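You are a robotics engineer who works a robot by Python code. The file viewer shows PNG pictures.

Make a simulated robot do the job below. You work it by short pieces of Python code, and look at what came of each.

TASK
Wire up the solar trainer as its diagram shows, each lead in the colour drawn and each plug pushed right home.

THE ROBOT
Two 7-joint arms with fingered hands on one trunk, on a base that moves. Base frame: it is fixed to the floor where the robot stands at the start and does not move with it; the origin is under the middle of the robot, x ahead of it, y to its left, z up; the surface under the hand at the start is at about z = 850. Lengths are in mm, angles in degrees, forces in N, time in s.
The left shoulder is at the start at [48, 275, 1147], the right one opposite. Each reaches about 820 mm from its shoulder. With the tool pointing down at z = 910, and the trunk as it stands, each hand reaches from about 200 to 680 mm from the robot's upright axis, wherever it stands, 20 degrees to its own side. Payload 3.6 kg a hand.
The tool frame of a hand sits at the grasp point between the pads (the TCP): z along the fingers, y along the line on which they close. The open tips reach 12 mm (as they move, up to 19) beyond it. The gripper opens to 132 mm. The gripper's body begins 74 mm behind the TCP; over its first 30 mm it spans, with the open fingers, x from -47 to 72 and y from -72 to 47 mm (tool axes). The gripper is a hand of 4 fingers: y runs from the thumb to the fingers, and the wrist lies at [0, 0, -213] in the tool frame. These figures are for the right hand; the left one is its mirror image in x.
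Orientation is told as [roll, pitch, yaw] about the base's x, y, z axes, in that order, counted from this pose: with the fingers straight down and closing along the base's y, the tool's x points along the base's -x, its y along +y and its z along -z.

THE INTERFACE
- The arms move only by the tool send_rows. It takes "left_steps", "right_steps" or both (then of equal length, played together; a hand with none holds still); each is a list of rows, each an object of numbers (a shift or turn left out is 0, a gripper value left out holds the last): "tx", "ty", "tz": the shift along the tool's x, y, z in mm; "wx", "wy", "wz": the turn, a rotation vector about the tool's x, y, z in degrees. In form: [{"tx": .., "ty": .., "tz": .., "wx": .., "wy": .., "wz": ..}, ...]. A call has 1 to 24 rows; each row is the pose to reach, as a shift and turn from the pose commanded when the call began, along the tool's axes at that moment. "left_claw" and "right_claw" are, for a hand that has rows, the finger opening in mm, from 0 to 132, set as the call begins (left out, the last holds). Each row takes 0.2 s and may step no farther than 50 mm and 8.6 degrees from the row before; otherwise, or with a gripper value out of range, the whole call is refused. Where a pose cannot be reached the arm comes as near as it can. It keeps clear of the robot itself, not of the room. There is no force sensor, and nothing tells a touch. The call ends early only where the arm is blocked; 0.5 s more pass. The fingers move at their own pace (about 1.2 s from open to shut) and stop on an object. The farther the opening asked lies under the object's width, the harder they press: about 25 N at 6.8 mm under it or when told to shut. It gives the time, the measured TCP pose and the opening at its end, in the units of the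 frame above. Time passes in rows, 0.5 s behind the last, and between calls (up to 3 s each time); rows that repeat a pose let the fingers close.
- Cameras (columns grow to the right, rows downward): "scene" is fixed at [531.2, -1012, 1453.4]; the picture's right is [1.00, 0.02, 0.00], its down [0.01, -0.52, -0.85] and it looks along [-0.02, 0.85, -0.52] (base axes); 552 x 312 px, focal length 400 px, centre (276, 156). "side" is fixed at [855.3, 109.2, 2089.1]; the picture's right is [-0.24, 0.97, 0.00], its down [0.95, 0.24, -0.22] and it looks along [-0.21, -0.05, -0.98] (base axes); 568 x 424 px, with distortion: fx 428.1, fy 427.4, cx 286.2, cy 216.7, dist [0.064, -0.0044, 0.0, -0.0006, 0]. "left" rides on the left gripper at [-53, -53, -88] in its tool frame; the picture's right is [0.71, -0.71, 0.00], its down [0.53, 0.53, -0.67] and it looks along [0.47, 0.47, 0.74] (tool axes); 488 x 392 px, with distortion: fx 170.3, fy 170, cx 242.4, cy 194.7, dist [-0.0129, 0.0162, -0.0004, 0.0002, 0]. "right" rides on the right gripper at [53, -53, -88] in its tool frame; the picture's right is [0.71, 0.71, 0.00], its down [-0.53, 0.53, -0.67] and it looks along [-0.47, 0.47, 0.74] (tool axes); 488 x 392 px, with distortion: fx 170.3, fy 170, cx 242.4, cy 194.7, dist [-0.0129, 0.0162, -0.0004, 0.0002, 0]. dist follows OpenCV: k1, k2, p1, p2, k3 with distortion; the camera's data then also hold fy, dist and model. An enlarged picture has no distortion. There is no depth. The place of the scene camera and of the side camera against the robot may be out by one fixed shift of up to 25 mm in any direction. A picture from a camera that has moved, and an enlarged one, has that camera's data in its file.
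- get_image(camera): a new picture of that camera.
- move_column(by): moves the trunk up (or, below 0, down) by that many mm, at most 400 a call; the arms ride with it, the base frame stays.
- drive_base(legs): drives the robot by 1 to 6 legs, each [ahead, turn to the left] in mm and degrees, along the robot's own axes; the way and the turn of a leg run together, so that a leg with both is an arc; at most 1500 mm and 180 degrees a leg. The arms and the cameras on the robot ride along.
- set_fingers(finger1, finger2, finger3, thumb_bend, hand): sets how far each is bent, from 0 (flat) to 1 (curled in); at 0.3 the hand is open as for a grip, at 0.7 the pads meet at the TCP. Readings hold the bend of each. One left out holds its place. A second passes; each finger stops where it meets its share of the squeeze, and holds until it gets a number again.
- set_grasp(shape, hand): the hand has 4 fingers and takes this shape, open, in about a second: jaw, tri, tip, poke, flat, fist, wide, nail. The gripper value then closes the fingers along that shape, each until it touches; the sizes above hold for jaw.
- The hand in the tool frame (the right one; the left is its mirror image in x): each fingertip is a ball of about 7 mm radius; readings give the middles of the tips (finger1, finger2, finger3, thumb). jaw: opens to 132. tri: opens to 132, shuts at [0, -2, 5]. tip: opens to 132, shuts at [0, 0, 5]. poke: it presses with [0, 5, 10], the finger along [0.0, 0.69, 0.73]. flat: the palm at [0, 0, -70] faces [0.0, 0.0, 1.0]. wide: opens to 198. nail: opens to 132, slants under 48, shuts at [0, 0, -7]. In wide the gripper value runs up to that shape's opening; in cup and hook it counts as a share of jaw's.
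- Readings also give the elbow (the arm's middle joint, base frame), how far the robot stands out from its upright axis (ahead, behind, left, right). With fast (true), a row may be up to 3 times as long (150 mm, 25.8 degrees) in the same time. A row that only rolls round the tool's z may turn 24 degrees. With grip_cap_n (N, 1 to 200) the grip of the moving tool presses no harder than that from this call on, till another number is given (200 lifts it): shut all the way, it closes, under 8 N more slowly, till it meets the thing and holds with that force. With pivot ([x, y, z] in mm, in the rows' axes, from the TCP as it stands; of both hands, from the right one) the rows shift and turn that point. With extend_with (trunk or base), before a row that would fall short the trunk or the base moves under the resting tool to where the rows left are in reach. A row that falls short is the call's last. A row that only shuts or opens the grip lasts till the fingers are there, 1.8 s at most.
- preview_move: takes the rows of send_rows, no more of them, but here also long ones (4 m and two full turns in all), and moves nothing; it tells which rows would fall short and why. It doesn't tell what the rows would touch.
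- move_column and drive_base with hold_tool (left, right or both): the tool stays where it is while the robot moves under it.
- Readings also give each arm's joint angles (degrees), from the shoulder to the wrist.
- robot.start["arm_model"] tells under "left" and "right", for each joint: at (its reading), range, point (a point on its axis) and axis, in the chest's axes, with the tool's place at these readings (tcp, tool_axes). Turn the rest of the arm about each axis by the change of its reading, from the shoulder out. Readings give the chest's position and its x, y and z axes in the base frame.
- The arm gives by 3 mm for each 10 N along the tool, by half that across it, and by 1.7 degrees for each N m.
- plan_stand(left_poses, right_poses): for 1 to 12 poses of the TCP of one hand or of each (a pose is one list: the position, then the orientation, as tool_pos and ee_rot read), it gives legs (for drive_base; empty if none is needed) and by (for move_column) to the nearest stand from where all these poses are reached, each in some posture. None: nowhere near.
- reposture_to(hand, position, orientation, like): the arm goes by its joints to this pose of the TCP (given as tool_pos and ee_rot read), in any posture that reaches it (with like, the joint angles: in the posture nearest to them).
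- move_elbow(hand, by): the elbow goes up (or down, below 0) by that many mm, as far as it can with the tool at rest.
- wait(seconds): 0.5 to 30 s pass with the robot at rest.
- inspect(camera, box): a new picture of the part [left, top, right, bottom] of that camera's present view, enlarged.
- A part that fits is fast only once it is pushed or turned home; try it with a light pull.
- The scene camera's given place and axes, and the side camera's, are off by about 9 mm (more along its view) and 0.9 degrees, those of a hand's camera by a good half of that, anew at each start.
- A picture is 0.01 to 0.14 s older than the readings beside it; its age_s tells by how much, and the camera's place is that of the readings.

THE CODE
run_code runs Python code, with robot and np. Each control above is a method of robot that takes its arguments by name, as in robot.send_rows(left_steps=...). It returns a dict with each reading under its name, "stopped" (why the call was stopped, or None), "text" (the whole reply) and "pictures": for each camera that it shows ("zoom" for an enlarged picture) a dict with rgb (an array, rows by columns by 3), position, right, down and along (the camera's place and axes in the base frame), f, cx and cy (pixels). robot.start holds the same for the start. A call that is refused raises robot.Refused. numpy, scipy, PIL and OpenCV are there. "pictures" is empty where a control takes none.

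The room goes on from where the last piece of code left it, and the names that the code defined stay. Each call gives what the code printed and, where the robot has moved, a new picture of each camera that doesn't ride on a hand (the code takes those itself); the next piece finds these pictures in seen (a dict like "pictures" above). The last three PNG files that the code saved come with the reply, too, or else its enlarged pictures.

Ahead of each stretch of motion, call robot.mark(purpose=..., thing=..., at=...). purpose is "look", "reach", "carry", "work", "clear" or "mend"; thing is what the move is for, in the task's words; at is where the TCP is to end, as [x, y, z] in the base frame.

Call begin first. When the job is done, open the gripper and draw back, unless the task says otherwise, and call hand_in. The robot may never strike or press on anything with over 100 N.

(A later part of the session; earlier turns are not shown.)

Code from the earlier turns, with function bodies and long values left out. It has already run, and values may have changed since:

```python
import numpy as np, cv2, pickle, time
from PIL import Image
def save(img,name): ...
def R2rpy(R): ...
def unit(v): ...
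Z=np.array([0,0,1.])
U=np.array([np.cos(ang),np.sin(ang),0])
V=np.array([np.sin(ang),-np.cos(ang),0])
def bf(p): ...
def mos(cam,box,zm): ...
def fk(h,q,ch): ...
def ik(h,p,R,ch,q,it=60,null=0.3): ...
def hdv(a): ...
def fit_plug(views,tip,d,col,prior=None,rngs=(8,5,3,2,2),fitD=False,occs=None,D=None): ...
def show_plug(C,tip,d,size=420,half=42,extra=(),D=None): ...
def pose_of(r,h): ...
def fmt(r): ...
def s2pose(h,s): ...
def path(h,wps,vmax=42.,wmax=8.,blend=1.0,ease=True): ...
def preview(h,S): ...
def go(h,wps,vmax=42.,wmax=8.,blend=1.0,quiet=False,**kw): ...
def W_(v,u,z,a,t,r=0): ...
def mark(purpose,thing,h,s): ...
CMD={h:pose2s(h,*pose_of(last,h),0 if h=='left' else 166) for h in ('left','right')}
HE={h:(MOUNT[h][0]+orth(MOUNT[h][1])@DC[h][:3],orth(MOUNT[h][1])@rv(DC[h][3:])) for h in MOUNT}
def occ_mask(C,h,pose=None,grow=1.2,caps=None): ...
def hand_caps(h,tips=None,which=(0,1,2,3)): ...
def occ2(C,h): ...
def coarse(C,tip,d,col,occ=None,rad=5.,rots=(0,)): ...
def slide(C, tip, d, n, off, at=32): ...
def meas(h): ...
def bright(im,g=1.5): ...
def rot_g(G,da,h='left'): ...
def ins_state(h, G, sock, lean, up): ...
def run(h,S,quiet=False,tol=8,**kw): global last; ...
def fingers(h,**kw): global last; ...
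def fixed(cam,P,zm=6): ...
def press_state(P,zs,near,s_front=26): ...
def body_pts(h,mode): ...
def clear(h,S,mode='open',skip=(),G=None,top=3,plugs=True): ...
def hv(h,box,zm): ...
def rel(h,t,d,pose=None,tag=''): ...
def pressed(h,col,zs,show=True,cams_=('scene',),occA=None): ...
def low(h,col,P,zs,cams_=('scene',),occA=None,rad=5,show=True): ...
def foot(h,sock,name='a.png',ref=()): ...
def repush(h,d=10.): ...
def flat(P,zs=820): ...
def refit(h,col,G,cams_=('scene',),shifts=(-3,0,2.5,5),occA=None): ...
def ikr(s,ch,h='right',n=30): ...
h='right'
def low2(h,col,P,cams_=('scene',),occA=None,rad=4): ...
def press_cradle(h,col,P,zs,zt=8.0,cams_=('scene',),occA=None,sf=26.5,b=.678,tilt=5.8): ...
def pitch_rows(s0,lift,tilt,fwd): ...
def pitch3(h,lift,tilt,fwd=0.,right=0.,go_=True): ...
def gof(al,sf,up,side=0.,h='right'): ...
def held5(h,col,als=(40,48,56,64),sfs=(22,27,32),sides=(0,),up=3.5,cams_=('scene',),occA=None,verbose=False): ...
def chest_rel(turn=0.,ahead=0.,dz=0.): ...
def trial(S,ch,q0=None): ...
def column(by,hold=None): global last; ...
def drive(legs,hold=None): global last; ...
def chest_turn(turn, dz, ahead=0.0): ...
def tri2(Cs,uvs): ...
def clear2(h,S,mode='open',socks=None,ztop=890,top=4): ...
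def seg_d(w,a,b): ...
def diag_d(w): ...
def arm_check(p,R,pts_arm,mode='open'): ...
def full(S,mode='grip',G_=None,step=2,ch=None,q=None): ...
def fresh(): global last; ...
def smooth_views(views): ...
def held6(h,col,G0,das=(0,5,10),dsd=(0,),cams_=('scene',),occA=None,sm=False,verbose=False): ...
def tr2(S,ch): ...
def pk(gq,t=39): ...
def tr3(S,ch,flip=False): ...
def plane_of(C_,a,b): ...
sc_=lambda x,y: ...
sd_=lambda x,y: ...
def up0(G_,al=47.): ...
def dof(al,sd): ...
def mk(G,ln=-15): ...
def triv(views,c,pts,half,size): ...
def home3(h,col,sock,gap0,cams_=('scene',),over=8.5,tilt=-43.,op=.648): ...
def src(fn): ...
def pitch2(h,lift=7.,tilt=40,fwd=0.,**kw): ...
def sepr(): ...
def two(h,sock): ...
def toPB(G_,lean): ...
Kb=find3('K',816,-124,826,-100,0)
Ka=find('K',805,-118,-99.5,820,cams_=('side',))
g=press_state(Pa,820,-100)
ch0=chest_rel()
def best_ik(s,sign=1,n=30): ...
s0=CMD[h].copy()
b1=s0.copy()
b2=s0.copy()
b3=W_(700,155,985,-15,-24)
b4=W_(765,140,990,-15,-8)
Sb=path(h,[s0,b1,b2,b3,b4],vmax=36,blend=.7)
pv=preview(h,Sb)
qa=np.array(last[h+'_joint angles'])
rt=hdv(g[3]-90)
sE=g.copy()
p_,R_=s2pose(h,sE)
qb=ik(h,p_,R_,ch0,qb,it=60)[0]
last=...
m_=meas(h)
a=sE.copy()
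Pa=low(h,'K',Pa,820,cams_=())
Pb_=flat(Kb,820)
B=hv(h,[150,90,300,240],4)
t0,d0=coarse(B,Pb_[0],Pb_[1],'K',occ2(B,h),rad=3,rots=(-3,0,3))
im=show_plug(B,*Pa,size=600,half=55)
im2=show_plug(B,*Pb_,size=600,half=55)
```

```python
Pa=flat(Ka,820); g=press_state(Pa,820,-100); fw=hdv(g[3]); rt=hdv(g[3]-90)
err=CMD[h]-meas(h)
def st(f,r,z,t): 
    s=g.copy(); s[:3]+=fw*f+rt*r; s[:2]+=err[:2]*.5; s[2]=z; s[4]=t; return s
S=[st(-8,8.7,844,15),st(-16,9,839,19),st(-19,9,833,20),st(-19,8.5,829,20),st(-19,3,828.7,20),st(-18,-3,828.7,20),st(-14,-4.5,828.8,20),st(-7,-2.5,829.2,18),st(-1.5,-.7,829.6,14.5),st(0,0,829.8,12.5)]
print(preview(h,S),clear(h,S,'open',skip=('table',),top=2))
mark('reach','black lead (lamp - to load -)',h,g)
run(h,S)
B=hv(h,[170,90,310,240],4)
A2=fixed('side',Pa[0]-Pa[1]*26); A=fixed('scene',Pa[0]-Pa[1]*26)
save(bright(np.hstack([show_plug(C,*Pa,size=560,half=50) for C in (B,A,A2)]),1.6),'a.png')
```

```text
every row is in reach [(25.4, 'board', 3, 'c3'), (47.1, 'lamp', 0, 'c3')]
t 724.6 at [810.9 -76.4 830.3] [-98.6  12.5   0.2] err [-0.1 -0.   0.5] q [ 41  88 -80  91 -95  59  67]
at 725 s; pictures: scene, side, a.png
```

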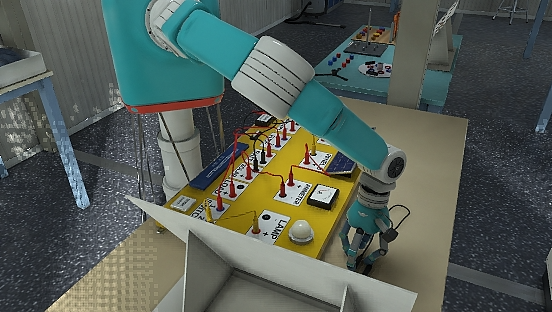

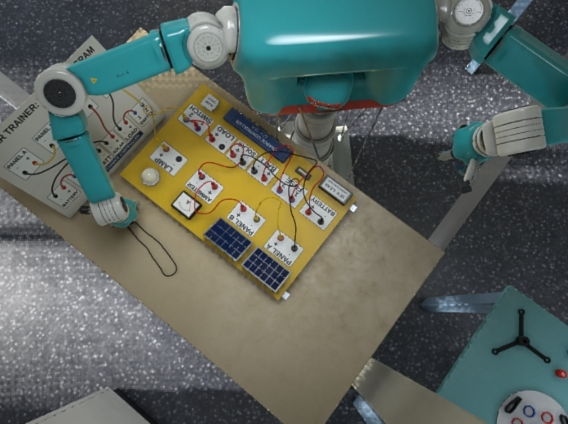

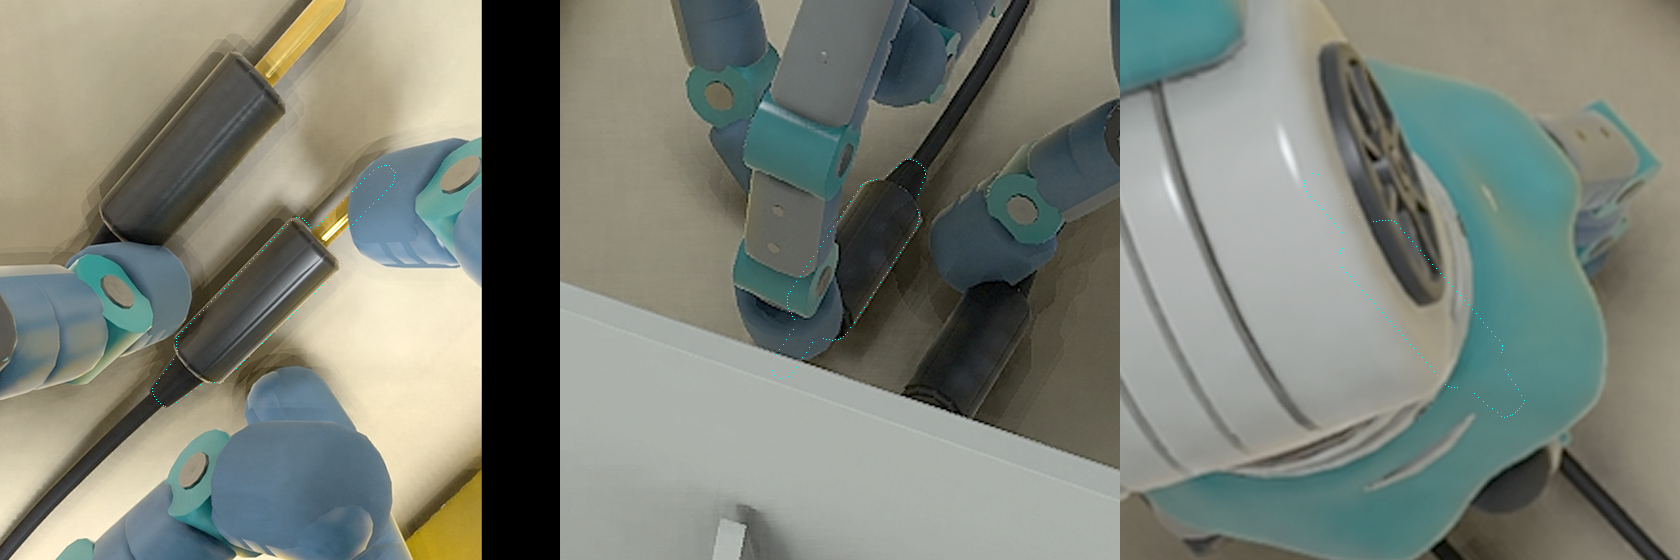

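```python
def press_now(h,col,P,zs,zt=8.0,sf=26.,b=.678,tilt=5.8,cams_=()):
    tgt=press_state(P,zs,CMD[h][3],sf); err=(CMD[h]-meas(h)); tgt[:2]+=err[:2]; tgt[2]=zs+zt+np.clip(err[2],-3,3)*.8; tgt[4]=tilt+np.clip(err[4],-.5,.5)*.7
    run(h,[CMD[h]*.45+tgt*.55,tgt])
    fingers(h,finger2=b,thumb_bend=b)
    return pressed(h,col,zs,cams_=cams_)
G,o=press_now(h,'K',Pa,820,zt=8.1,sf=26.)
i0=np.array(Image.open('a.png'))
p,R=pose_of(last,h); A=fixed('scene',p+R@G[0]-R@G[1]*26)
save(bright(np.hstack([i0,show_plug(A,p+R@G[0],R@G[1],size=420,half=38)]),1.6),'a.png')
```

```text
t 725.6 at [810.6 -77.2 827.8] [-98.6   6.    0.1] err [-0.3  0.1  0.2] q [ 38  90 -79  92 -90  51  63]
t 726.7 f1 r 37.5 z 4.5 | f2 12.8 z 5.6 | th -12.6 z 4.9 [0.51, 0.67, 1.0, 0.66]
pressed(14) [(0.28, 0.78, 0.78)] t 726.7 al 18.9 side -0.5 sf 26.1 up 2.8 y 0.9 sep 25.4 r1 37.5
at 727 s; pictures: scene, side, a.png
```

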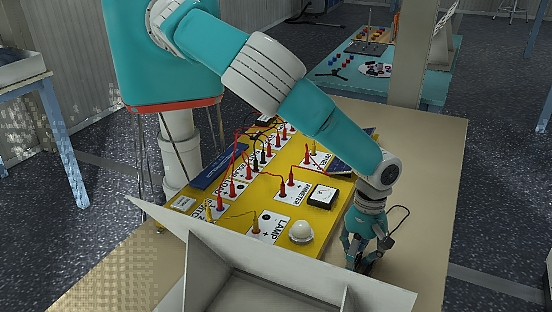

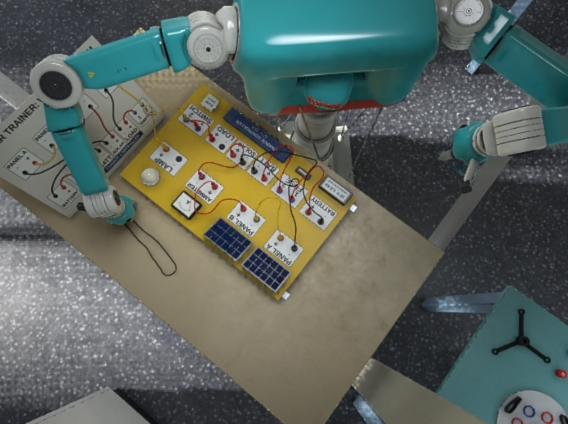

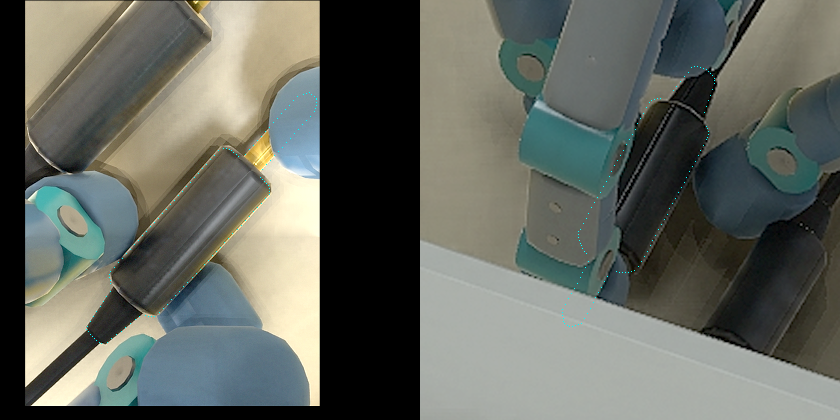

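```python
fingers(h,finger2=.685,thumb_bend=.685)
G,o=held6(h,'K',G,das=(0,3),cams_=()); print(up0(G,o['al'])); i0=np.array(Image.open('a.png'))
sp=sepr()
if 20.8<sp<24.5:
    pitch2(h,5,40); sepr()
    G,o=held6(h,'K',gof(38,26,3.),das=(-16,-8,0,8),cams_=()); print(up0(G,o['al']))
save(bright(np.hstack([i0,np.array(Image.open('a.png'))]),1.5),'a.png')
```

```text
t 728.0 f1 r 37.8 z 6.3 | f2 8.5 z 4.3 | th -9.2 z 5.1 [0.51, 0.69, 1.0, 0.68]
held6 [(0.28, 0.55, 0.57)] t 728.0 al 34.3 side 4.1 sf 25.6 up 5.8 y 1.0 sep 17.7 r1 37.8
7.55
t 728.0 sep 17.7 mid -0.3 [[37.8, -0.5, 6.3], [0.3, 8.5, 4.3], [0.4, -9.2, 5.1]]
at 729 s; pictures: scene, side, a.png
```

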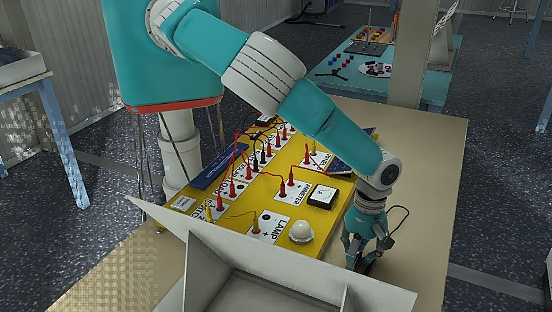

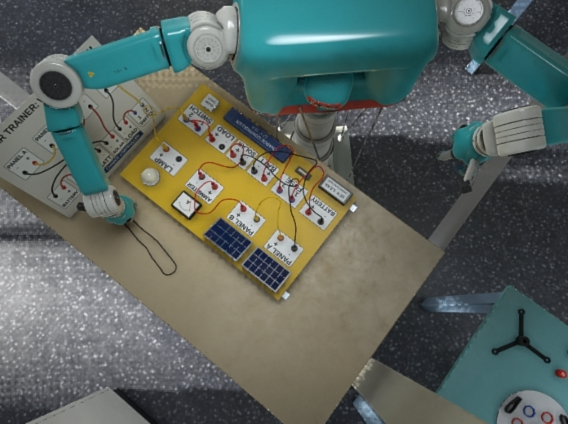

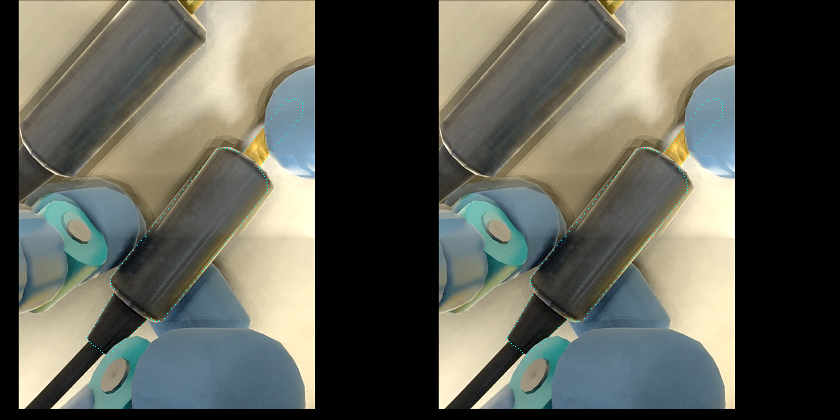

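```python
fingers(h,finger2=.673,thumb_bend=.673)
G,o=pressed(h,'K',820,cams_=()); print(up0(G,o['al'])); sepr()
save(bright(np.array(Image.open('a.png')),1.5),'a.png')
```

```text
t 729.9 f1 r 37.8 z 6.3 | f2 10.0 z 5.3 | th -12.3 z 5.2 [0.51, 0.68, 1.0, 0.67]
pressed(14) [(0.33, 0.74, 0.47)] t 729.9 al 22.3 side -1.5 sf 26.7 up 5.2 y 0.8 sep 22.3 r1 37.8
4.14
t 729.9 sep 22.3 mid -1.2 [[37.8, -0.5, 6.3], [-0.3, 10.0, 5.3], [0.1, -12.3, 5.2]]
at 730 s; pictures: scene, side, a.png
```

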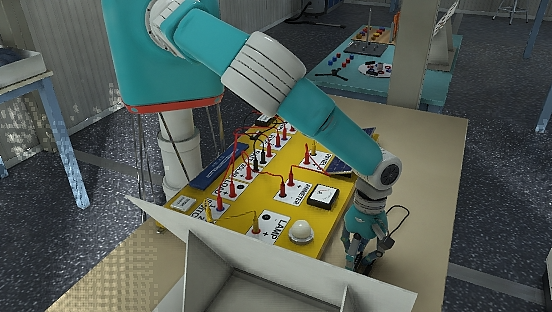

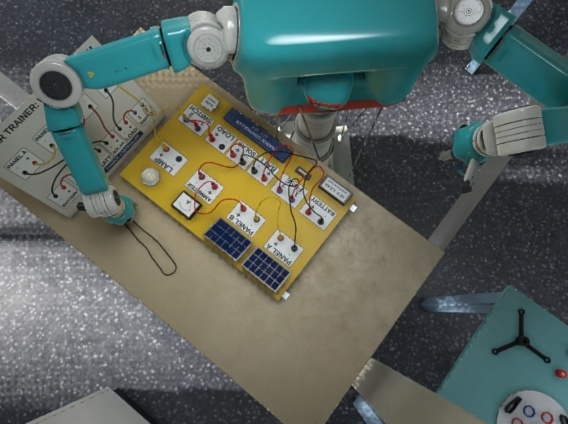

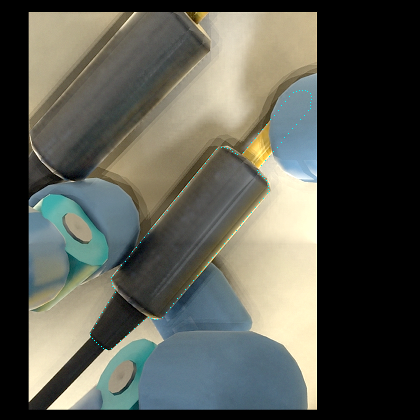

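```python
pitch2(h,5,40); sepr()
G,o=held6(h,'K',gof(38,26,3.),das=(-16,-8,0,8),cams_=()); print(up0(G,o['al']))
i0=np.array(Image.open('a.png')); p,R=pose_of(last,h); t_,d_=p+R@G[0],R@G[1]
save(bright(np.hstack([i0]+[show_plug(fixed(c,t_-d_*26),t_,d_,size=420,half=38) for c in ('scene','side')]),1.5),'a.png')
```

```text
t 731.8 at [810.4 -76.2 833.7] [-98.6  40.2   0.1] err [-0.6  1.   1. ] q [  50   71  -87   78 -103   88   74]
t 731.8 sep 23.6 mid -0.7 [[37.8, -0.5, 6.3], [0.6, 11.1, 5.6], [-0.4, -12.5, 6.3]]
held6 [(0.88, 0.79, 0.7)] t 731.8 al 38.4 side -3.0 sf 27.0 up 4.5 y 0.7 sep 23.6 r1 37.8
3.88
at 732 s; pictures: scene, side, a.png
```

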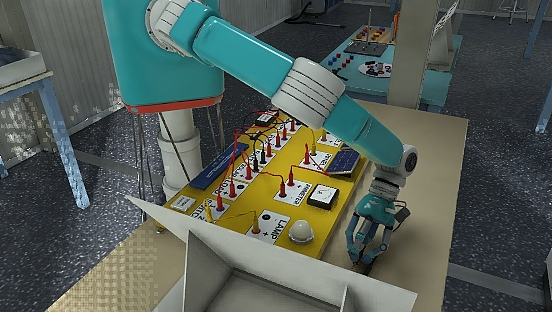

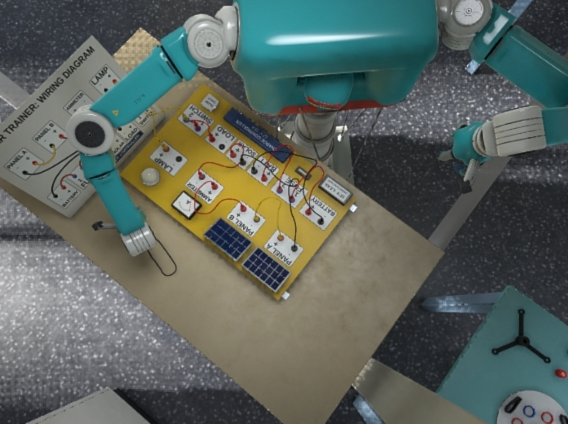

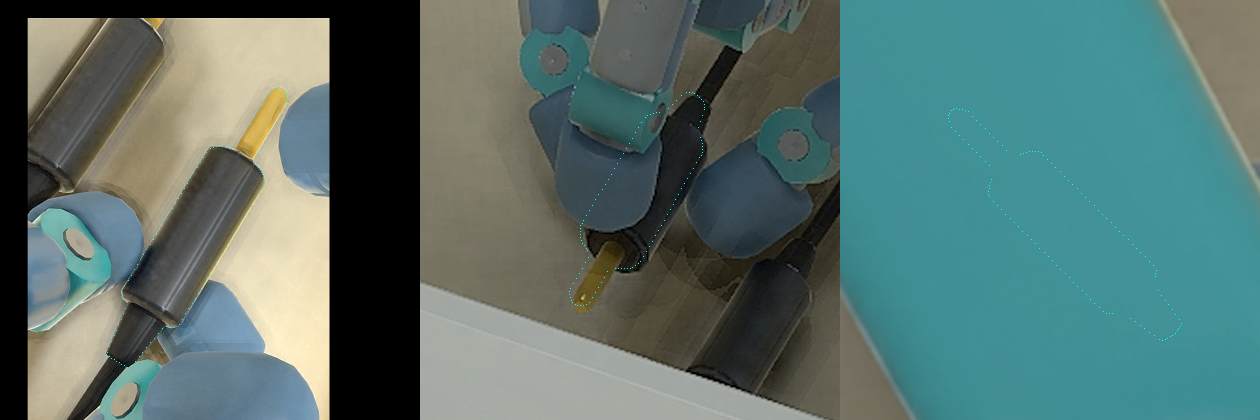

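```python
fingers(h,finger1=.612); sepr()
G,o=held6(h,'K',G,das=(3,8,12),cams_=()); print(up0(G,o['al']))
i0=np.array(Image.open('a.png')); p,R=pose_of(last,h); t_,d_=p+R@G[0],R@G[1]
save(bright(np.hstack([i0]+[show_plug(fixed(c,t_-d_*26),t_,d_,size=420,half=38) for c in ('scene',)]),1.5),'a.png')
```

```text
t 733.1 f1 r 19.7 z 4.9 | f2 9.6 z 6.8 | th -12.3 z 5.1 [0.62, 0.68, 1.0, 0.66]
t 733.1 sep 21.9 mid -1.4 [[19.7, 0.3, 4.9], [-0.5, 9.6, 6.8], [-0.4, -12.3, 5.1]]
held6 [(0.96, 0.45, 0.63)] t 733.1 al 49.9 side -5.5 sf 26.4 up 3.6 y 0.9 sep 21.9 r1 19.7
1.94
at 733 s; pictures: scene, side, a.png
```

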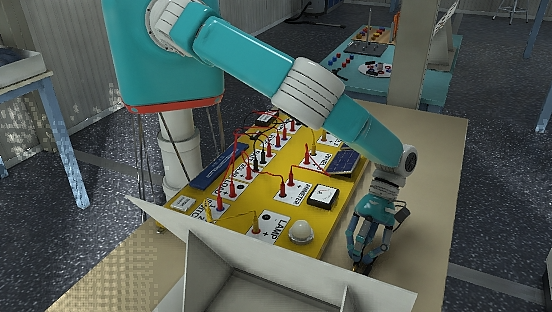

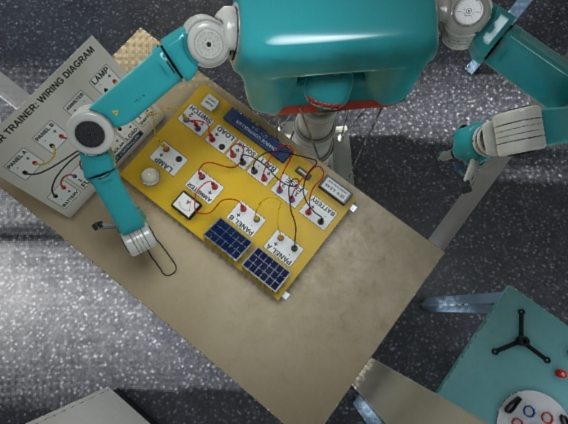

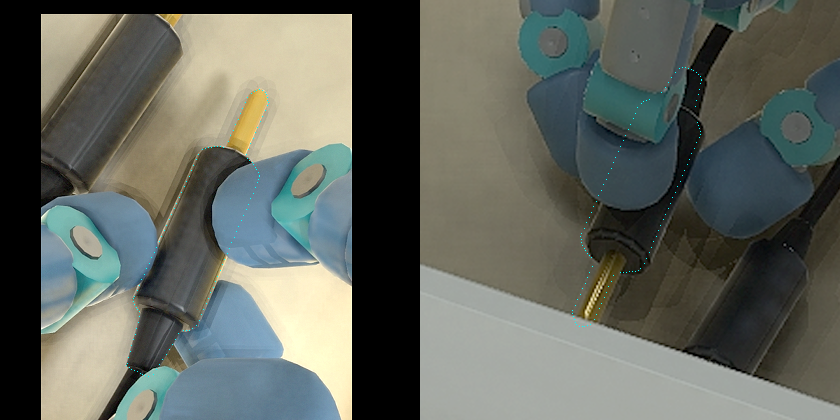

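```python
fingers(h,finger2=.683,thumb_bend=.683); sepr()
G,o=held6(h,'K',G,das=(-4,0,4),cams_=()); print(up0(G,o['al']))
i0=np.array(Image.open('a.png')); p,R=pose_of(last,h); t_,d_=p+R@G[0],R@G[1]
save(bright(np.hstack([i0]+[show_plug(fixed(c,t_-d_*26),t_,d_,size=420,half=38) for c in ('scene',)]),1.5),'a.png')
for lean in (10,20,28,38,50):
    hs=ins_state(h,G,'LAMP-',lean,8); lo=hs-np.r_[0,0,16,0,0,0]
    print(lean,bf(hs[:3]).round(),hs[3:].round(1),clear(h,[lo],'grip',top=3),clear2(h,[lo],'open',top=3))
```

```text
t 734.0 f1 r 22.8 z 5.4 | f2 10.4 z 5.1 | th -9.3 z 5.2 [0.6, 0.68, 1.0, 0.69]
t 734.0 sep 19.7 mid 0.5 [[22.8, -0.2, 5.4], [0.1, 10.4, 5.1], [0.4, -9.3, 5.2]]
held6 [(0.6, 0.5, 0.27)] t 734.0 al 49.4 side 1.3 sf 26.7 up 3.4 y 1.4 sep 19.7 r1 22.8
7.13
10 [586. -64. 901.] [ 10.  -40.6   1.3] [(13.8, 'board', 0, 'c2'), (14.5, 'lamp', 0, 'c0'), (16.8, 'LAMP+', 0, 'c4')] [(13.8, 'LAMP+', 'c4'), (15.2, 'LAMP+ cable', 'c4'), (34.7, 'AM- cable', 'c9')]
20 [586. -64. 901.] [ 20.  -40.6   1.3] [(13.8, 'board', 0, 'c2'), (19.7, 'LAMP+', 0, 'c4'), (24.9, 'lamp', 0, 'c0')] [(17.3, 'LAMP+', 'c4'), (19.1, 'LAMP+ cable', 'c4'), (31.4, 'AM- cable', 'c9')]
28 [586. -65. 901.] [ 28.  -40.6   1.3] [(13.8, 'board', 0, 'c2'), (22.3, 'LAMP+', 0, 'c4'), (31.6, 'lamp', 0, 'c3')] [(20.3, 'LAMP+', 'c5'), (22.7, 'LAMP+ cable', 'c4'), (30.4, 'AM- cable', 'c9')]
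38 [586. -66. 901.] [ 38.  -40.6   1.3] [(13.8, 'board', 0, 'c2'), (25.8, 'LAMP+', 0, 'c5'), (28.8, 'lamp', 0, 'c3')] [(23.3, 'LAMP+', 'c5'), (26.7, 'LAMP+ cable', 'c5'), (27.7, 'AM- cable', 'cam')]
50 [586. -67. 901.] [ 50.  -40.6   1.3] [(13.8, 'board', 0, 'c2'), (22.1, 'AM-', 0, 'cam'), (26.0, 'AM+', 0, 'cam')] [(11.8, 'AM- cable', 'cam'), (17.2, 'AM+ cable', 'cam'), (25.8, 'LAMP+', 'c5')]
at 738 s; pictures: scene, side, a.png
```

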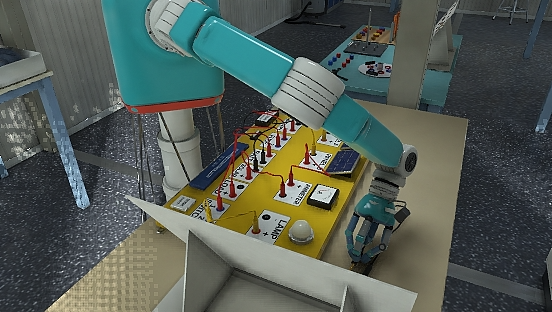

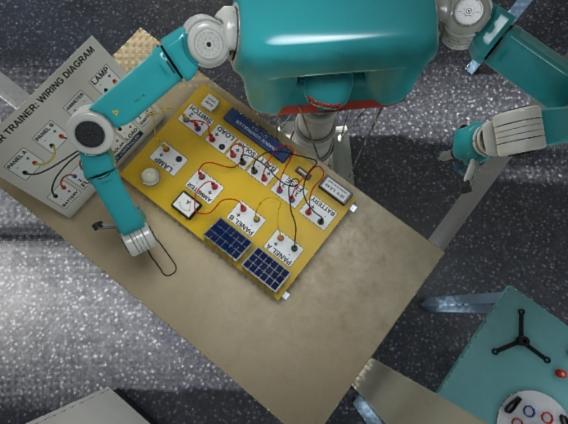

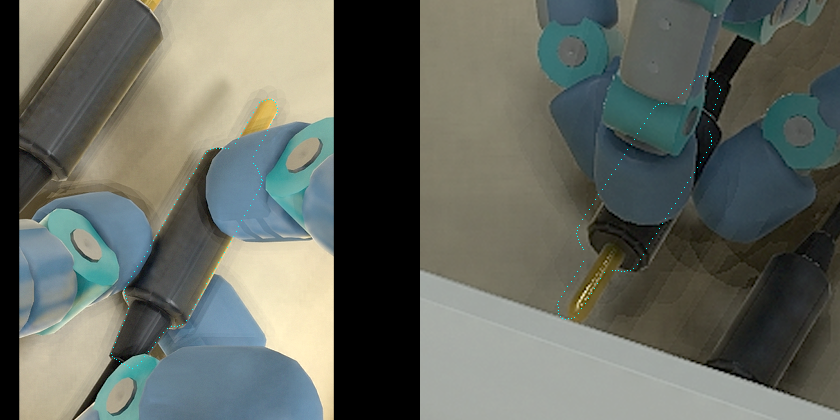

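```python
fingers(h,finger2=.673,thumb_bend=.673); sepr()
G,o=held6(h,'K',gof(50,26.5,3.),das=(-4,0,4),cams_=()); print(up0(G,o['al']))
i0=np.array(Image.open('a.png')); p,R=pose_of(last,h); t_,d_=p+R@G[0],R@G[1]
save(bright(np.hstack([i0]+[show_plug(fixed(c,t_-d_*26),t_,d_,size=420,half=38) for c in ('scene',)]),1.5),'a.png')
```

```text
t 742.9 f1 r 21.0 z 5.1 | f2 12.2 z 4.0 | th -11.6 z 4.9 [0.61, 0.67, 1.0, 0.67]
t 742.9 sep 23.8 mid 0.3 [[21.0, -0.3, 5.1], [-0.1, 12.2, 4.0], [0.2, -11.6, 4.9]]
held6 [(0.96, 0.52, 0.85)] t 742.9 al 38.5 side -4.4 sf 29.1 up -9.9 y -0.3 sep 23.8 r1 21.0
-9.54
at 743 s; pictures: scene, side, a.png
```

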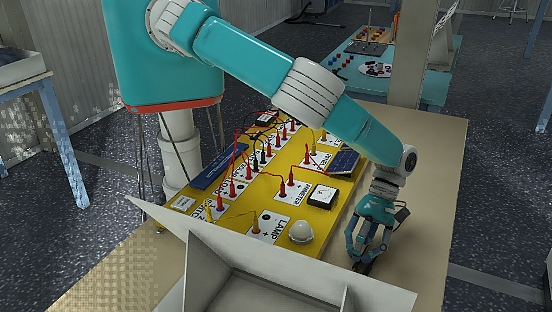

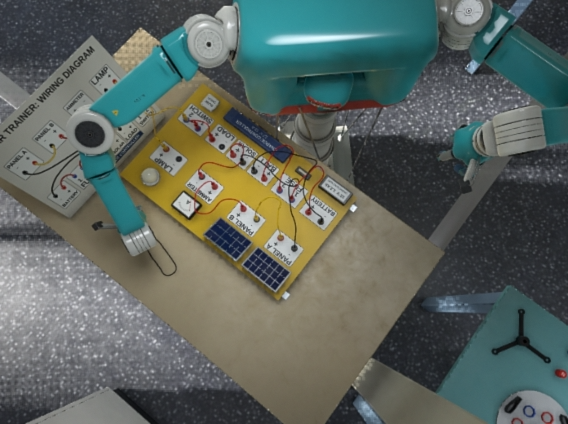

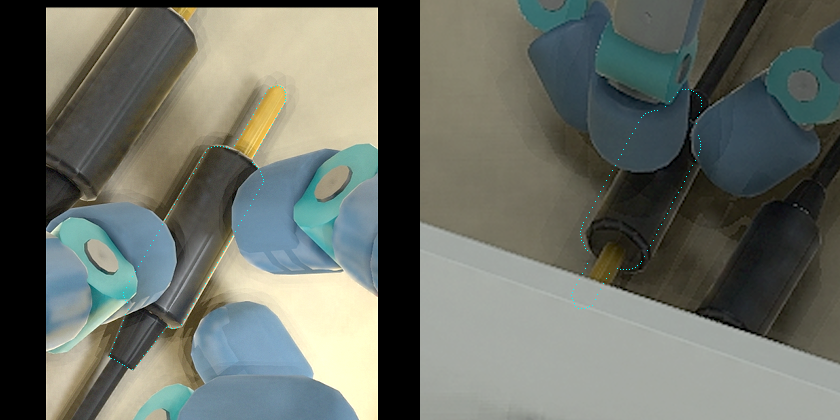

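```python
p,R=pose_of(last,h); Pa=flat((p+R@G[0],R@G[1]),820); print(bf(Pa[0]),np.degrees(np.arctan2(Pa[1]@U,Pa[1]@V)))
B=hv(h,[203,100,301,222],4.9); B['rgb']=bright(B['rgb'],1.5); A=fixed('scene',Pa[0]-Pa[1]*26); A['rgb']=bright(A['rgb'],1.5)
t1,d1,q=fit_plug([B,A],Pa[0]+Z*0,Pa[1],'K',prior=lambda t,d_:[(t[2]-d_[2]*32-826)/.3,d_[2]/.01],occs=[occ2(B,h),occ_mask(A,h,pose=(p,R),grow=1.0,caps=hand_caps(h))],rngs=(5,4,3,2))
print(bf(t1),np.degrees(np.arctan2(d1@U,d1@V)),q)
Pa=flat((t1,d1),820)
g=press_state(Pa,820,-100); a=g.copy(); a[2]=831; a[4]=12.5; a[:2]+=(CMD[h]-meas(h))[:2]*.5
print(bf(a[:3]),a[3:],bf(CMD[h][:3]))
s0=CMD[h].copy()
S=[s0+np.r_[(a-s0)[:3]*k1,(a-s0)[3:]*k2] for k1,k2 in ((.15,.2),(.4,.47),(.7,.75),(1,1))]
print(preview(h,S))
mark('mend','black lead (lamp - to load -)',h,g)
fingers(h,finger1=.512,finger2=.645,thumb_bend=.645)
run(h,S)
B=hv(h,[170,90,310,240],4); A=fixed('scene',Pa[0]-Pa[1]*26)
save(bright(np.hstack([show_plug(C,*Pa,size=560,half=50) for C in (B,A)]),1.6),'a.png')
```

```text
[ 807.  -120.8  826. ] -94.43579596369149
[ 807.01 -120.72  825.96] -94.99724169729267 [(0.93, 0.33, 0.83), (0.0, 0.08, 0.0)]
[810.94 -79.37 831.  ] [-95.   12.5   0. ] [810.95 -77.24 832.68]
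every row is in reach
t 743.8 f1 r 37.9 z 5.0 | f2 16.8 z 4.2 | th -16.3 z 5.1 [0.51, 0.64, 1.0, 0.64]
t 745.0 at [810.  -79.1 831. ] [-95.1  12.5   0.2] err [-1.   0.3  0. ] q [ 40  88 -79  91 -96  59  64]
at 745 s; pictures: scene, side, a.png
```

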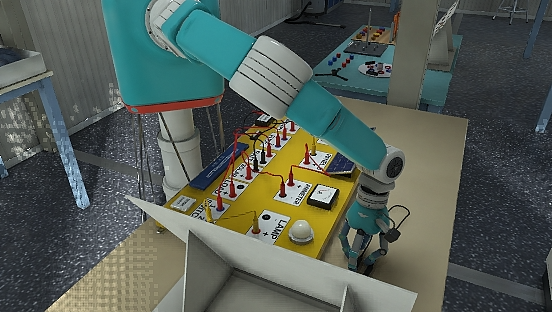

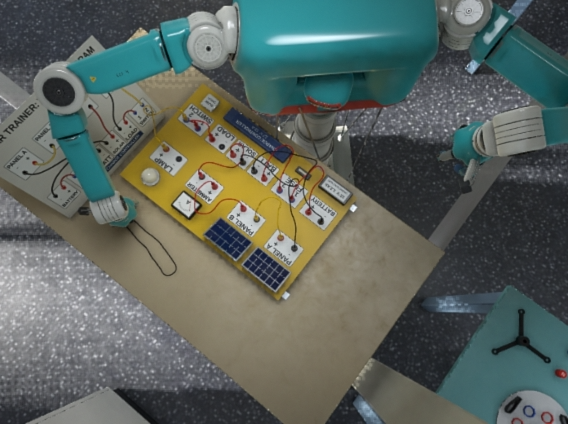

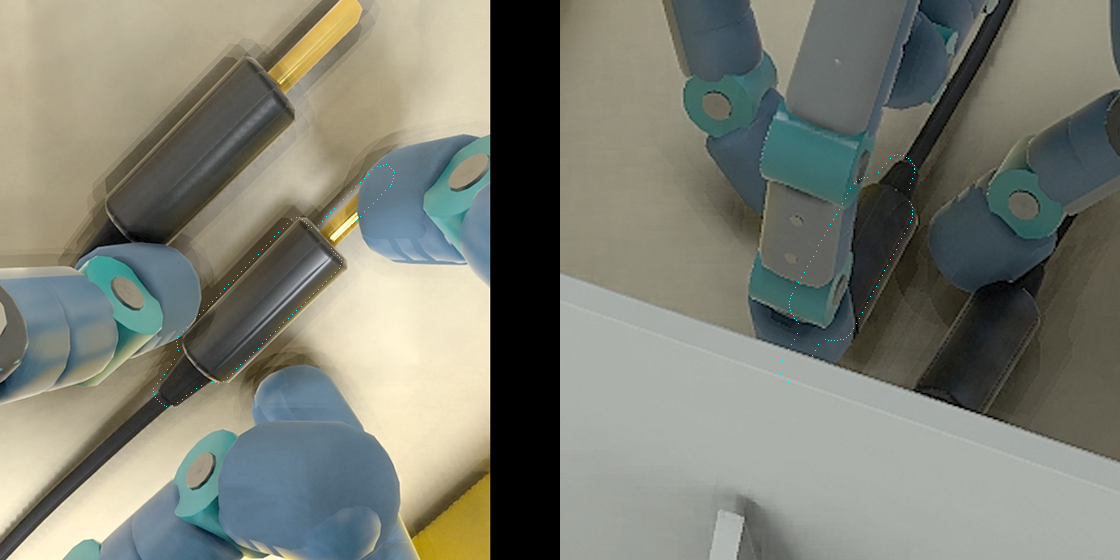

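```python
def lowK(h,P,zs=820,rad=2.5):
    B=hv(h,[195,100,301,226],4.6); B['rgb']=bright(B['rgb'],1.5); m=occ2(B,h)
    t0,d0=coarse(B,P[0],P[1],'K',m,rad=rad,rots=(-3,0,3)); t0=slide(B,t0,d0,Z,zs+6)
    t1,d1,q=fit_plug([B],t0,d0,'K',prior=lambda t,d_:[(t[2]-d_[2]*32-zs-6)/.3,d_[2]/.01],occs=[m],rngs=(4,3,2))
    G,o=rel(h,t1,d1,tag='low %s moved %s'%(q,bf(t1-P[0]).round(1))); return (t1,d1),show_plug(B,t1,d1,size=420,half=42),q
P2,i0,q=lowK(h,Pa)
ok=np.linalg.norm(P2[0]-Pa[0])<2.5 and q[0][1]>.5
save(i0,'a.png')
if ok:
    Pa=flat(P2,820)
    G,o=press_now(h,'K',Pa,820,zt=8.1,sf=26.,b=.684); i1=bright(np.array(Image.open('a.png')),1.5); sepr()
    save(np.hstack([i0,i1]),'a.png')
```

```text
low [(0.29, 0.54, 0.29)] moved [-1.2  0.4 -0.4] t 745.0 al 12.6 side 0.6 sf 25.6 up -6.2 y -0.1 sep 33.1 r1 37.9
t 746.0 at [811.5 -78.5 828.8] [-95.6   5.7  -0.1] err [0.6 0.3 0.8] q [ 37  91 -78  91 -90  51  59]
t 747.4 f1 r 37.9 z 5.0 | f2 9.2 z 6.4 | th -9.4 z 5.5 [0.51, 0.68, 1.0, 0.69]
pressed(14) [(0.21, 0.65, 0.34)] t 747.4 al 21.1 side -2.2 sf 26.8 up 4.0 y 1.7 sep 18.6 r1 37.9
t 747.4 sep 18.6 mid -0.1 [[37.9, 0.4, 5.0], [-0.6, 9.2, 6.4], [0.3, -9.4, 5.5]]
at 747 s; pictures: scene, side, a.png
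```

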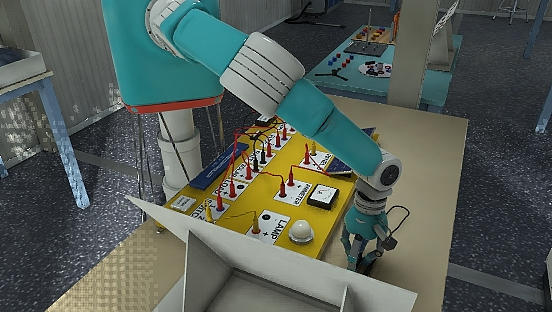

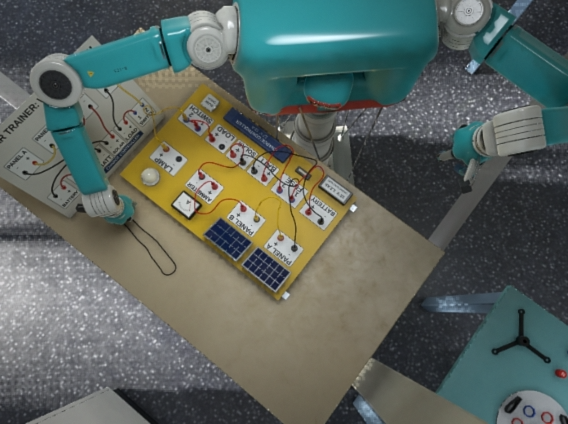

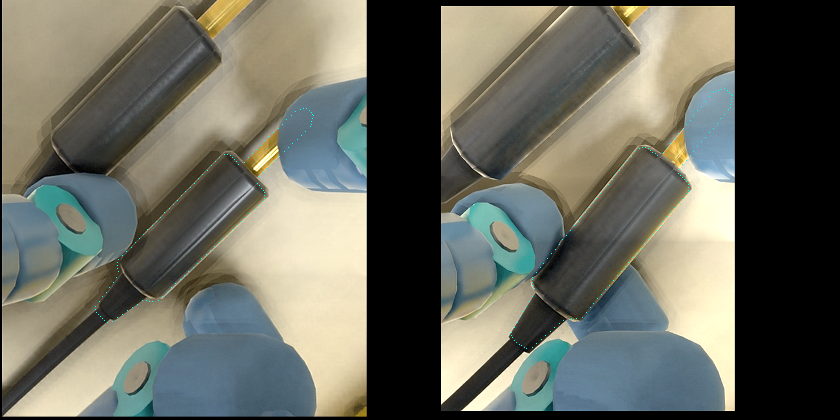

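```python
fingers(h,finger2=.674,thumb_bend=.674); sp=sepr()
G,o=pressed(h,'K',820,cams_=()); print(up0(G,o['al'])); i0=np.array(Image.open('a.png'))
if sp<24.3:
    pitch2(h,5,40); sepr()
    G,o=held6(h,'K',gof(38,26,3.),das=(-8,0,8),cams_=()); print(up0(G,o['al']))
save(bright(np.hstack([i0,np.array(Image.open('a.png'))]),1.5),'a.png')
```

```text
t 748.4 f1 r 39.5 z 4.4 | f2 11.2 z 6.6 | th -11.8 z 5.3 [0.51, 0.67, 1.0, 0.67]
t 748.4 sep 23.0 mid -0.3 [[39.5, 0.0, 4.4], [0.2, 11.2, 6.6], [-0.4, -11.8, 5.3]]
pressed(14) [(0.29, 0.42, 0.76)] t 748.4 al 20.4 side -1.0 sf 26.2 up 3.4 y 0.9 sep 23.0 r1 39.5
3.72
t 750.3 at [810.9 -79.4 833.9] [-95.8  39.9  -0.1] err [ 0.  -0.6  0.8] q [  48   72  -86   80 -105   87   73]
t 750.3 sep 23.8 mid -0.7 [[39.5, 0.0, 4.4], [-0.4, 11.2, 4.5], [-1.2, -12.6, 5.3]]
held6 [(0.94, 0.74, 0.66)] t 750.3 al 37.8 side -2.7 sf 27.7 up 1.2 y 0.6 sep 23.8 r1 39.5
0.5
at 750 s; pictures: scene, side, a.png
```

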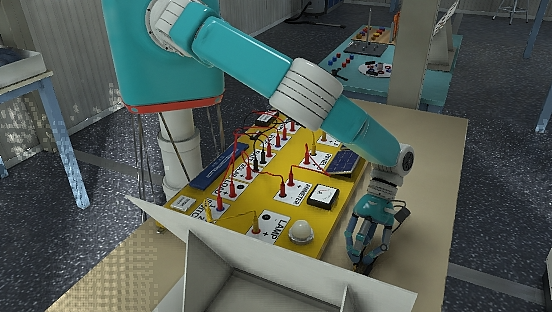

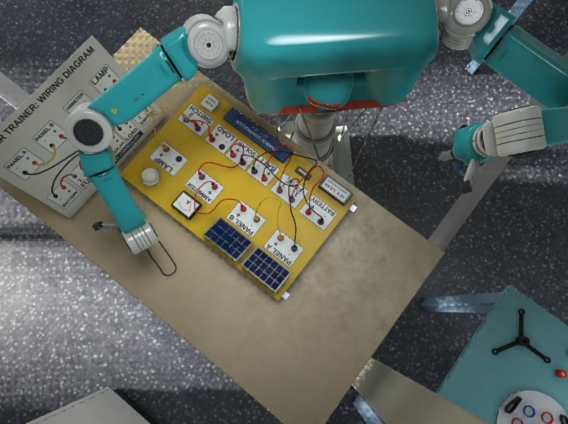

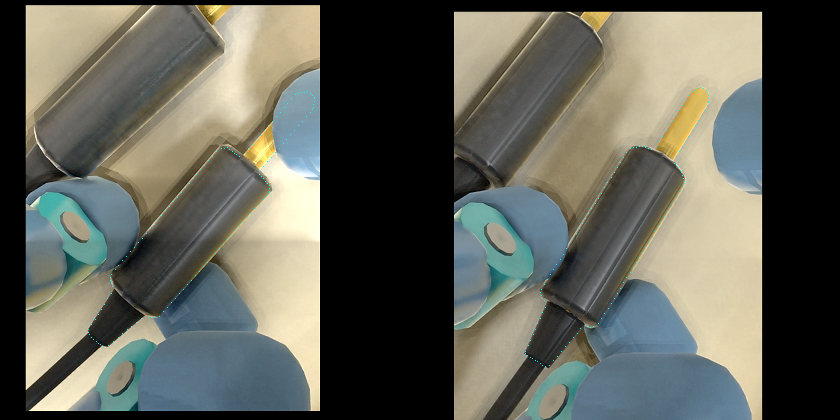

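```python
fingers(h,finger2=.683,thumb_bend=.683); sp=sepr()
G,o=held6(h,'K',G,das=(-4,0,4),cams_=()); print(up0(G,o['al']))
i0=np.array(Image.open('a.png')); p,R=pose_of(last,h); t_,d_=p+R@G[0],R@G[1]
save(bright(np.hstack([i0]+[show_plug(fixed(c,t_-d_*26),t_,d_,size=420,half=38) for c in ('scene',)]),1.5),'a.png')
```

```text
t 751.6 f1 r 39.5 z 4.4 | f2 3.2 z 1.9 | th -17.3 z 3.8 [0.51, 0.73, 1.0, 0.62]
t 751.6 sep 20.5 mid -7.1 [[39.5, 0.0, 4.4], [0.5, 3.2, 1.9], [-0.2, -17.3, 3.8]]
held6 [(0.58, 0.71, 0.43)] t 751.6 al 38.9 side 5.9 sf 26.9 up 1.2 y 0.5 sep 20.5 r1 39.5
-12.51
at 752 s; pictures: scene, side, a.png
```

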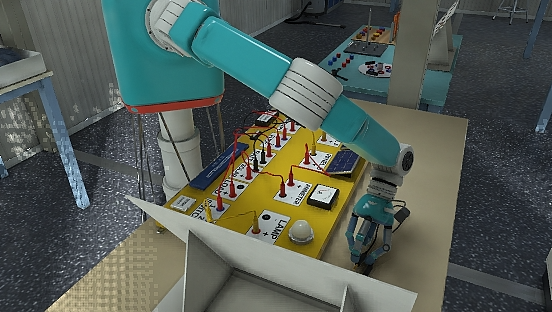

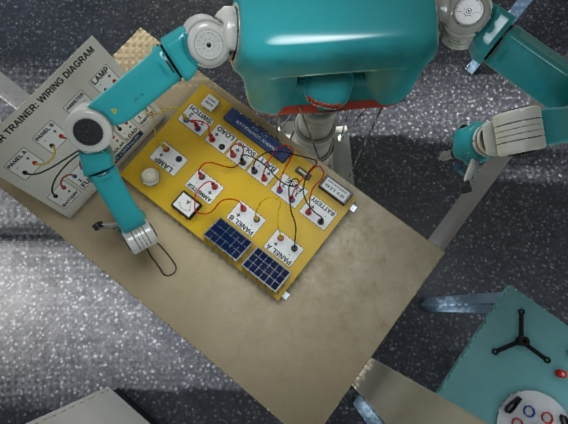

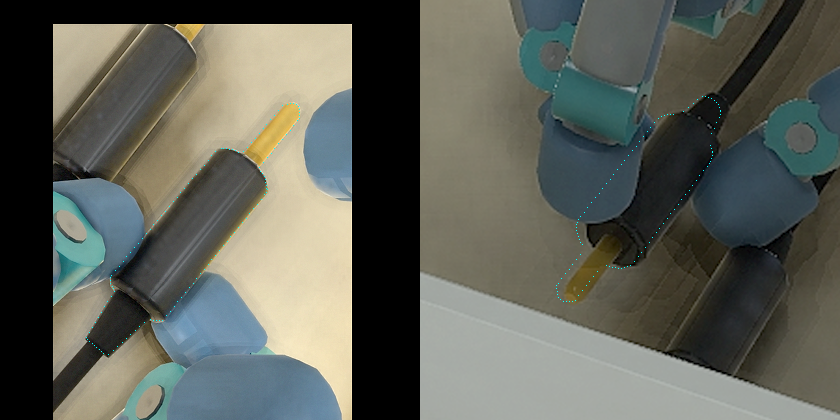

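```python
fingers(h,finger1=.612); sp=sepr()
def heldK(h,G0,das=(0,5,10),cams_=('scene',)):
    p,R=pose_of(last,h); tips=np.array(last[h+'_fingertips']); c=(tips[1]+tips[3])/2; cw=p+R@c
    t,d=p+R@G0[0],R@G0[1]
    B=hv(h,[190,105,296,228],4.6); B['rgb']=bright(B['rgb'],1.5); views=[B]; occs=[occ2(B,h)]; caps=hand_caps(h)
    for cam in cams_:
        A=fixed(cam,t-d*26); A['rgb']=bright(A['rgb'],1.5); front=[cp for cp in caps if np.linalg.norm(p+R@cp[1]-A['position'])<np.linalg.norm(t-d*35-A['position'])+3]
        views.append(A); occs.append(occ_mask(A,h,pose=(p,R),grow=1.0,caps=front) if front else None)
    out=[]
    for da in das:
        g0=rot_g(G0,da,h); t,d=p+R@g0[0],R@g0[1]
        for co in (0,1):
            if co: t,d=coarse(B,t,d,'K',occs[0],rad=4,rots=(-8,-4,0,4,8))
            t1,d1,q=fit_plug(views,t,d,'K',prior=lambda t_,d_:np.r_[((cw-t_)-d_*((cw-t_)@d_))@R[:,1]/1.,(d_-d)/.3],occs=occs,rngs=(8,6,4,3,2))
            out.append((sum(w_*(a[0]*1.2+a[1]*2+max(a[2],0)*.7) for a,w_ in zip(q,(1.3,1,1))),t1,d1,q))
    out.sort(key=lambda a:-a[0]); _,t1,d1,q=out[0]; G,o=rel(h,t1,d1,tag='heldK %s'%q)
    save(np.hstack([show_plug(C,t1,d1,size=520,half=38) for C in views]),'a.png'); return G,o
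G,o=heldK(h,G,das=(0,5,10))
```

```text
t 752.5 f1 r 21.7 z 4.8 | f2 11.3 z 5.8 | th -13.7 z 2.8 [0.61, 0.67, 1.0, 0.64]
t 752.5 sep 25.0 mid -1.2 [[21.7, 0.5, 4.8], [-0.1, 11.3, 5.8], [-0.1, -13.7, 2.8]]
heldK [(0.99, 0.56, 0.92), (0.0, 0.19, 0.0)] t 752.5 al 37.7 side -5.6 sf 27.6 up -10.0 y 1.1 sep 25.0 r1 21.7
at 753 s; pictures: scene, side, a.png
```

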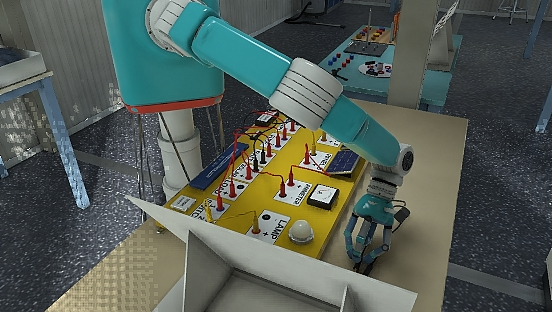

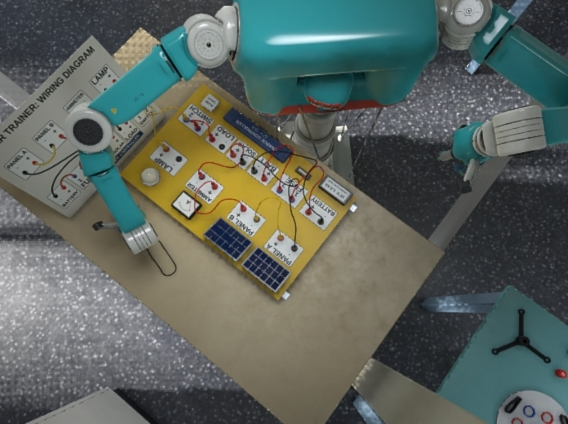

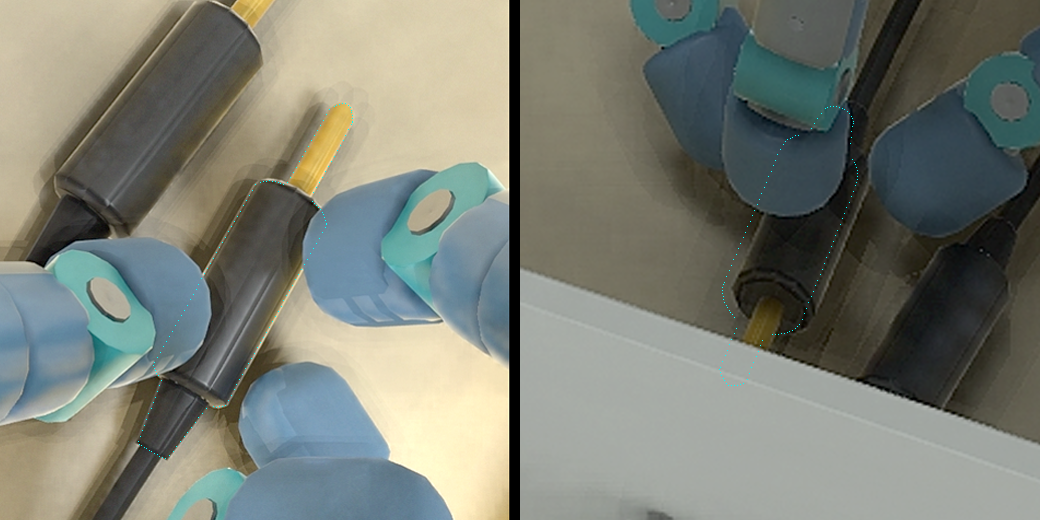

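```python
p,R=pose_of(last,h); t_,d_=p+R@G[0],R@G[1]
cam_=p+R@HE[h][0]; mid_=t_-d_*32; r_=unit(mid_-cam_); t_=t_+r_*(826-mid_[2])/r_[2]
Pa=flat((t_,d_),820)
Pa,i0,q=lowK(h,Pa); Pa=flat(Pa,820); print(bf(Pa[0]),np.degrees(np.arctan2(Pa[1]@U,Pa[1]@V)))
g=press_state(Pa,820,-100); a=g.copy(); a[2]=831; a[4]=12.5; a[:2]+=(CMD[h]-meas(h))[:2]*.5
s0=CMD[h].copy()
S=[s0+np.r_[(a-s0)[:3]*k1,(a-s0)[3:]*k2] for k1,k2 in ((.15,.2),(.4,.47),(.7,.75),(1,1))]
print(bf(a[:3]),a[3:],preview(h,S))
fingers(h,finger1=.512,finger2=.645,thumb_bend=.645)
run(h,S)
P2,i1,q=lowK(h,Pa)
A=fixed('scene',Pa[0]-Pa[1]*26)
save(np.hstack([i0,i1,bright(show_plug(A,*P2,size=420,half=42),1.6)]),'a.png')
```

```text
low [(0.94, 0.56, 0.89)] moved [-0.5 -0.1  0.2] t 752.5 al 39.1 side -4.9 sf 27.8 up -9.2 y 0.8 sep 25.0 r1 21.7
[ 810.45 -122.41  826.  ] -90.82612410727205
[811.2 -80.2 831. ] [-90.83  12.5    0.  ] every row is in reach
t 753.4 f1 r 38.2 z 5.6 | f2 16.0 z 6.4 | th -16.0 z 5.1 [0.51, 0.64, 1.0, 0.64]
t 754.8 at [812.1 -80.6 832.1] [-90.8  12.6  -0.3] err [ 0.9 -0.4  1.1] q [ 39  88 -78  92 -97  59  61]
low [(0.44, 0.72, 0.36)] moved [ 0.9  2.2 -0.5] t 754.8 al 12.6 side 0.4 sf 23.4 up -6.4 y -0.1 sep 32.0 r1 38.2
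at 755 s; pictures: scene, side, a.png
```

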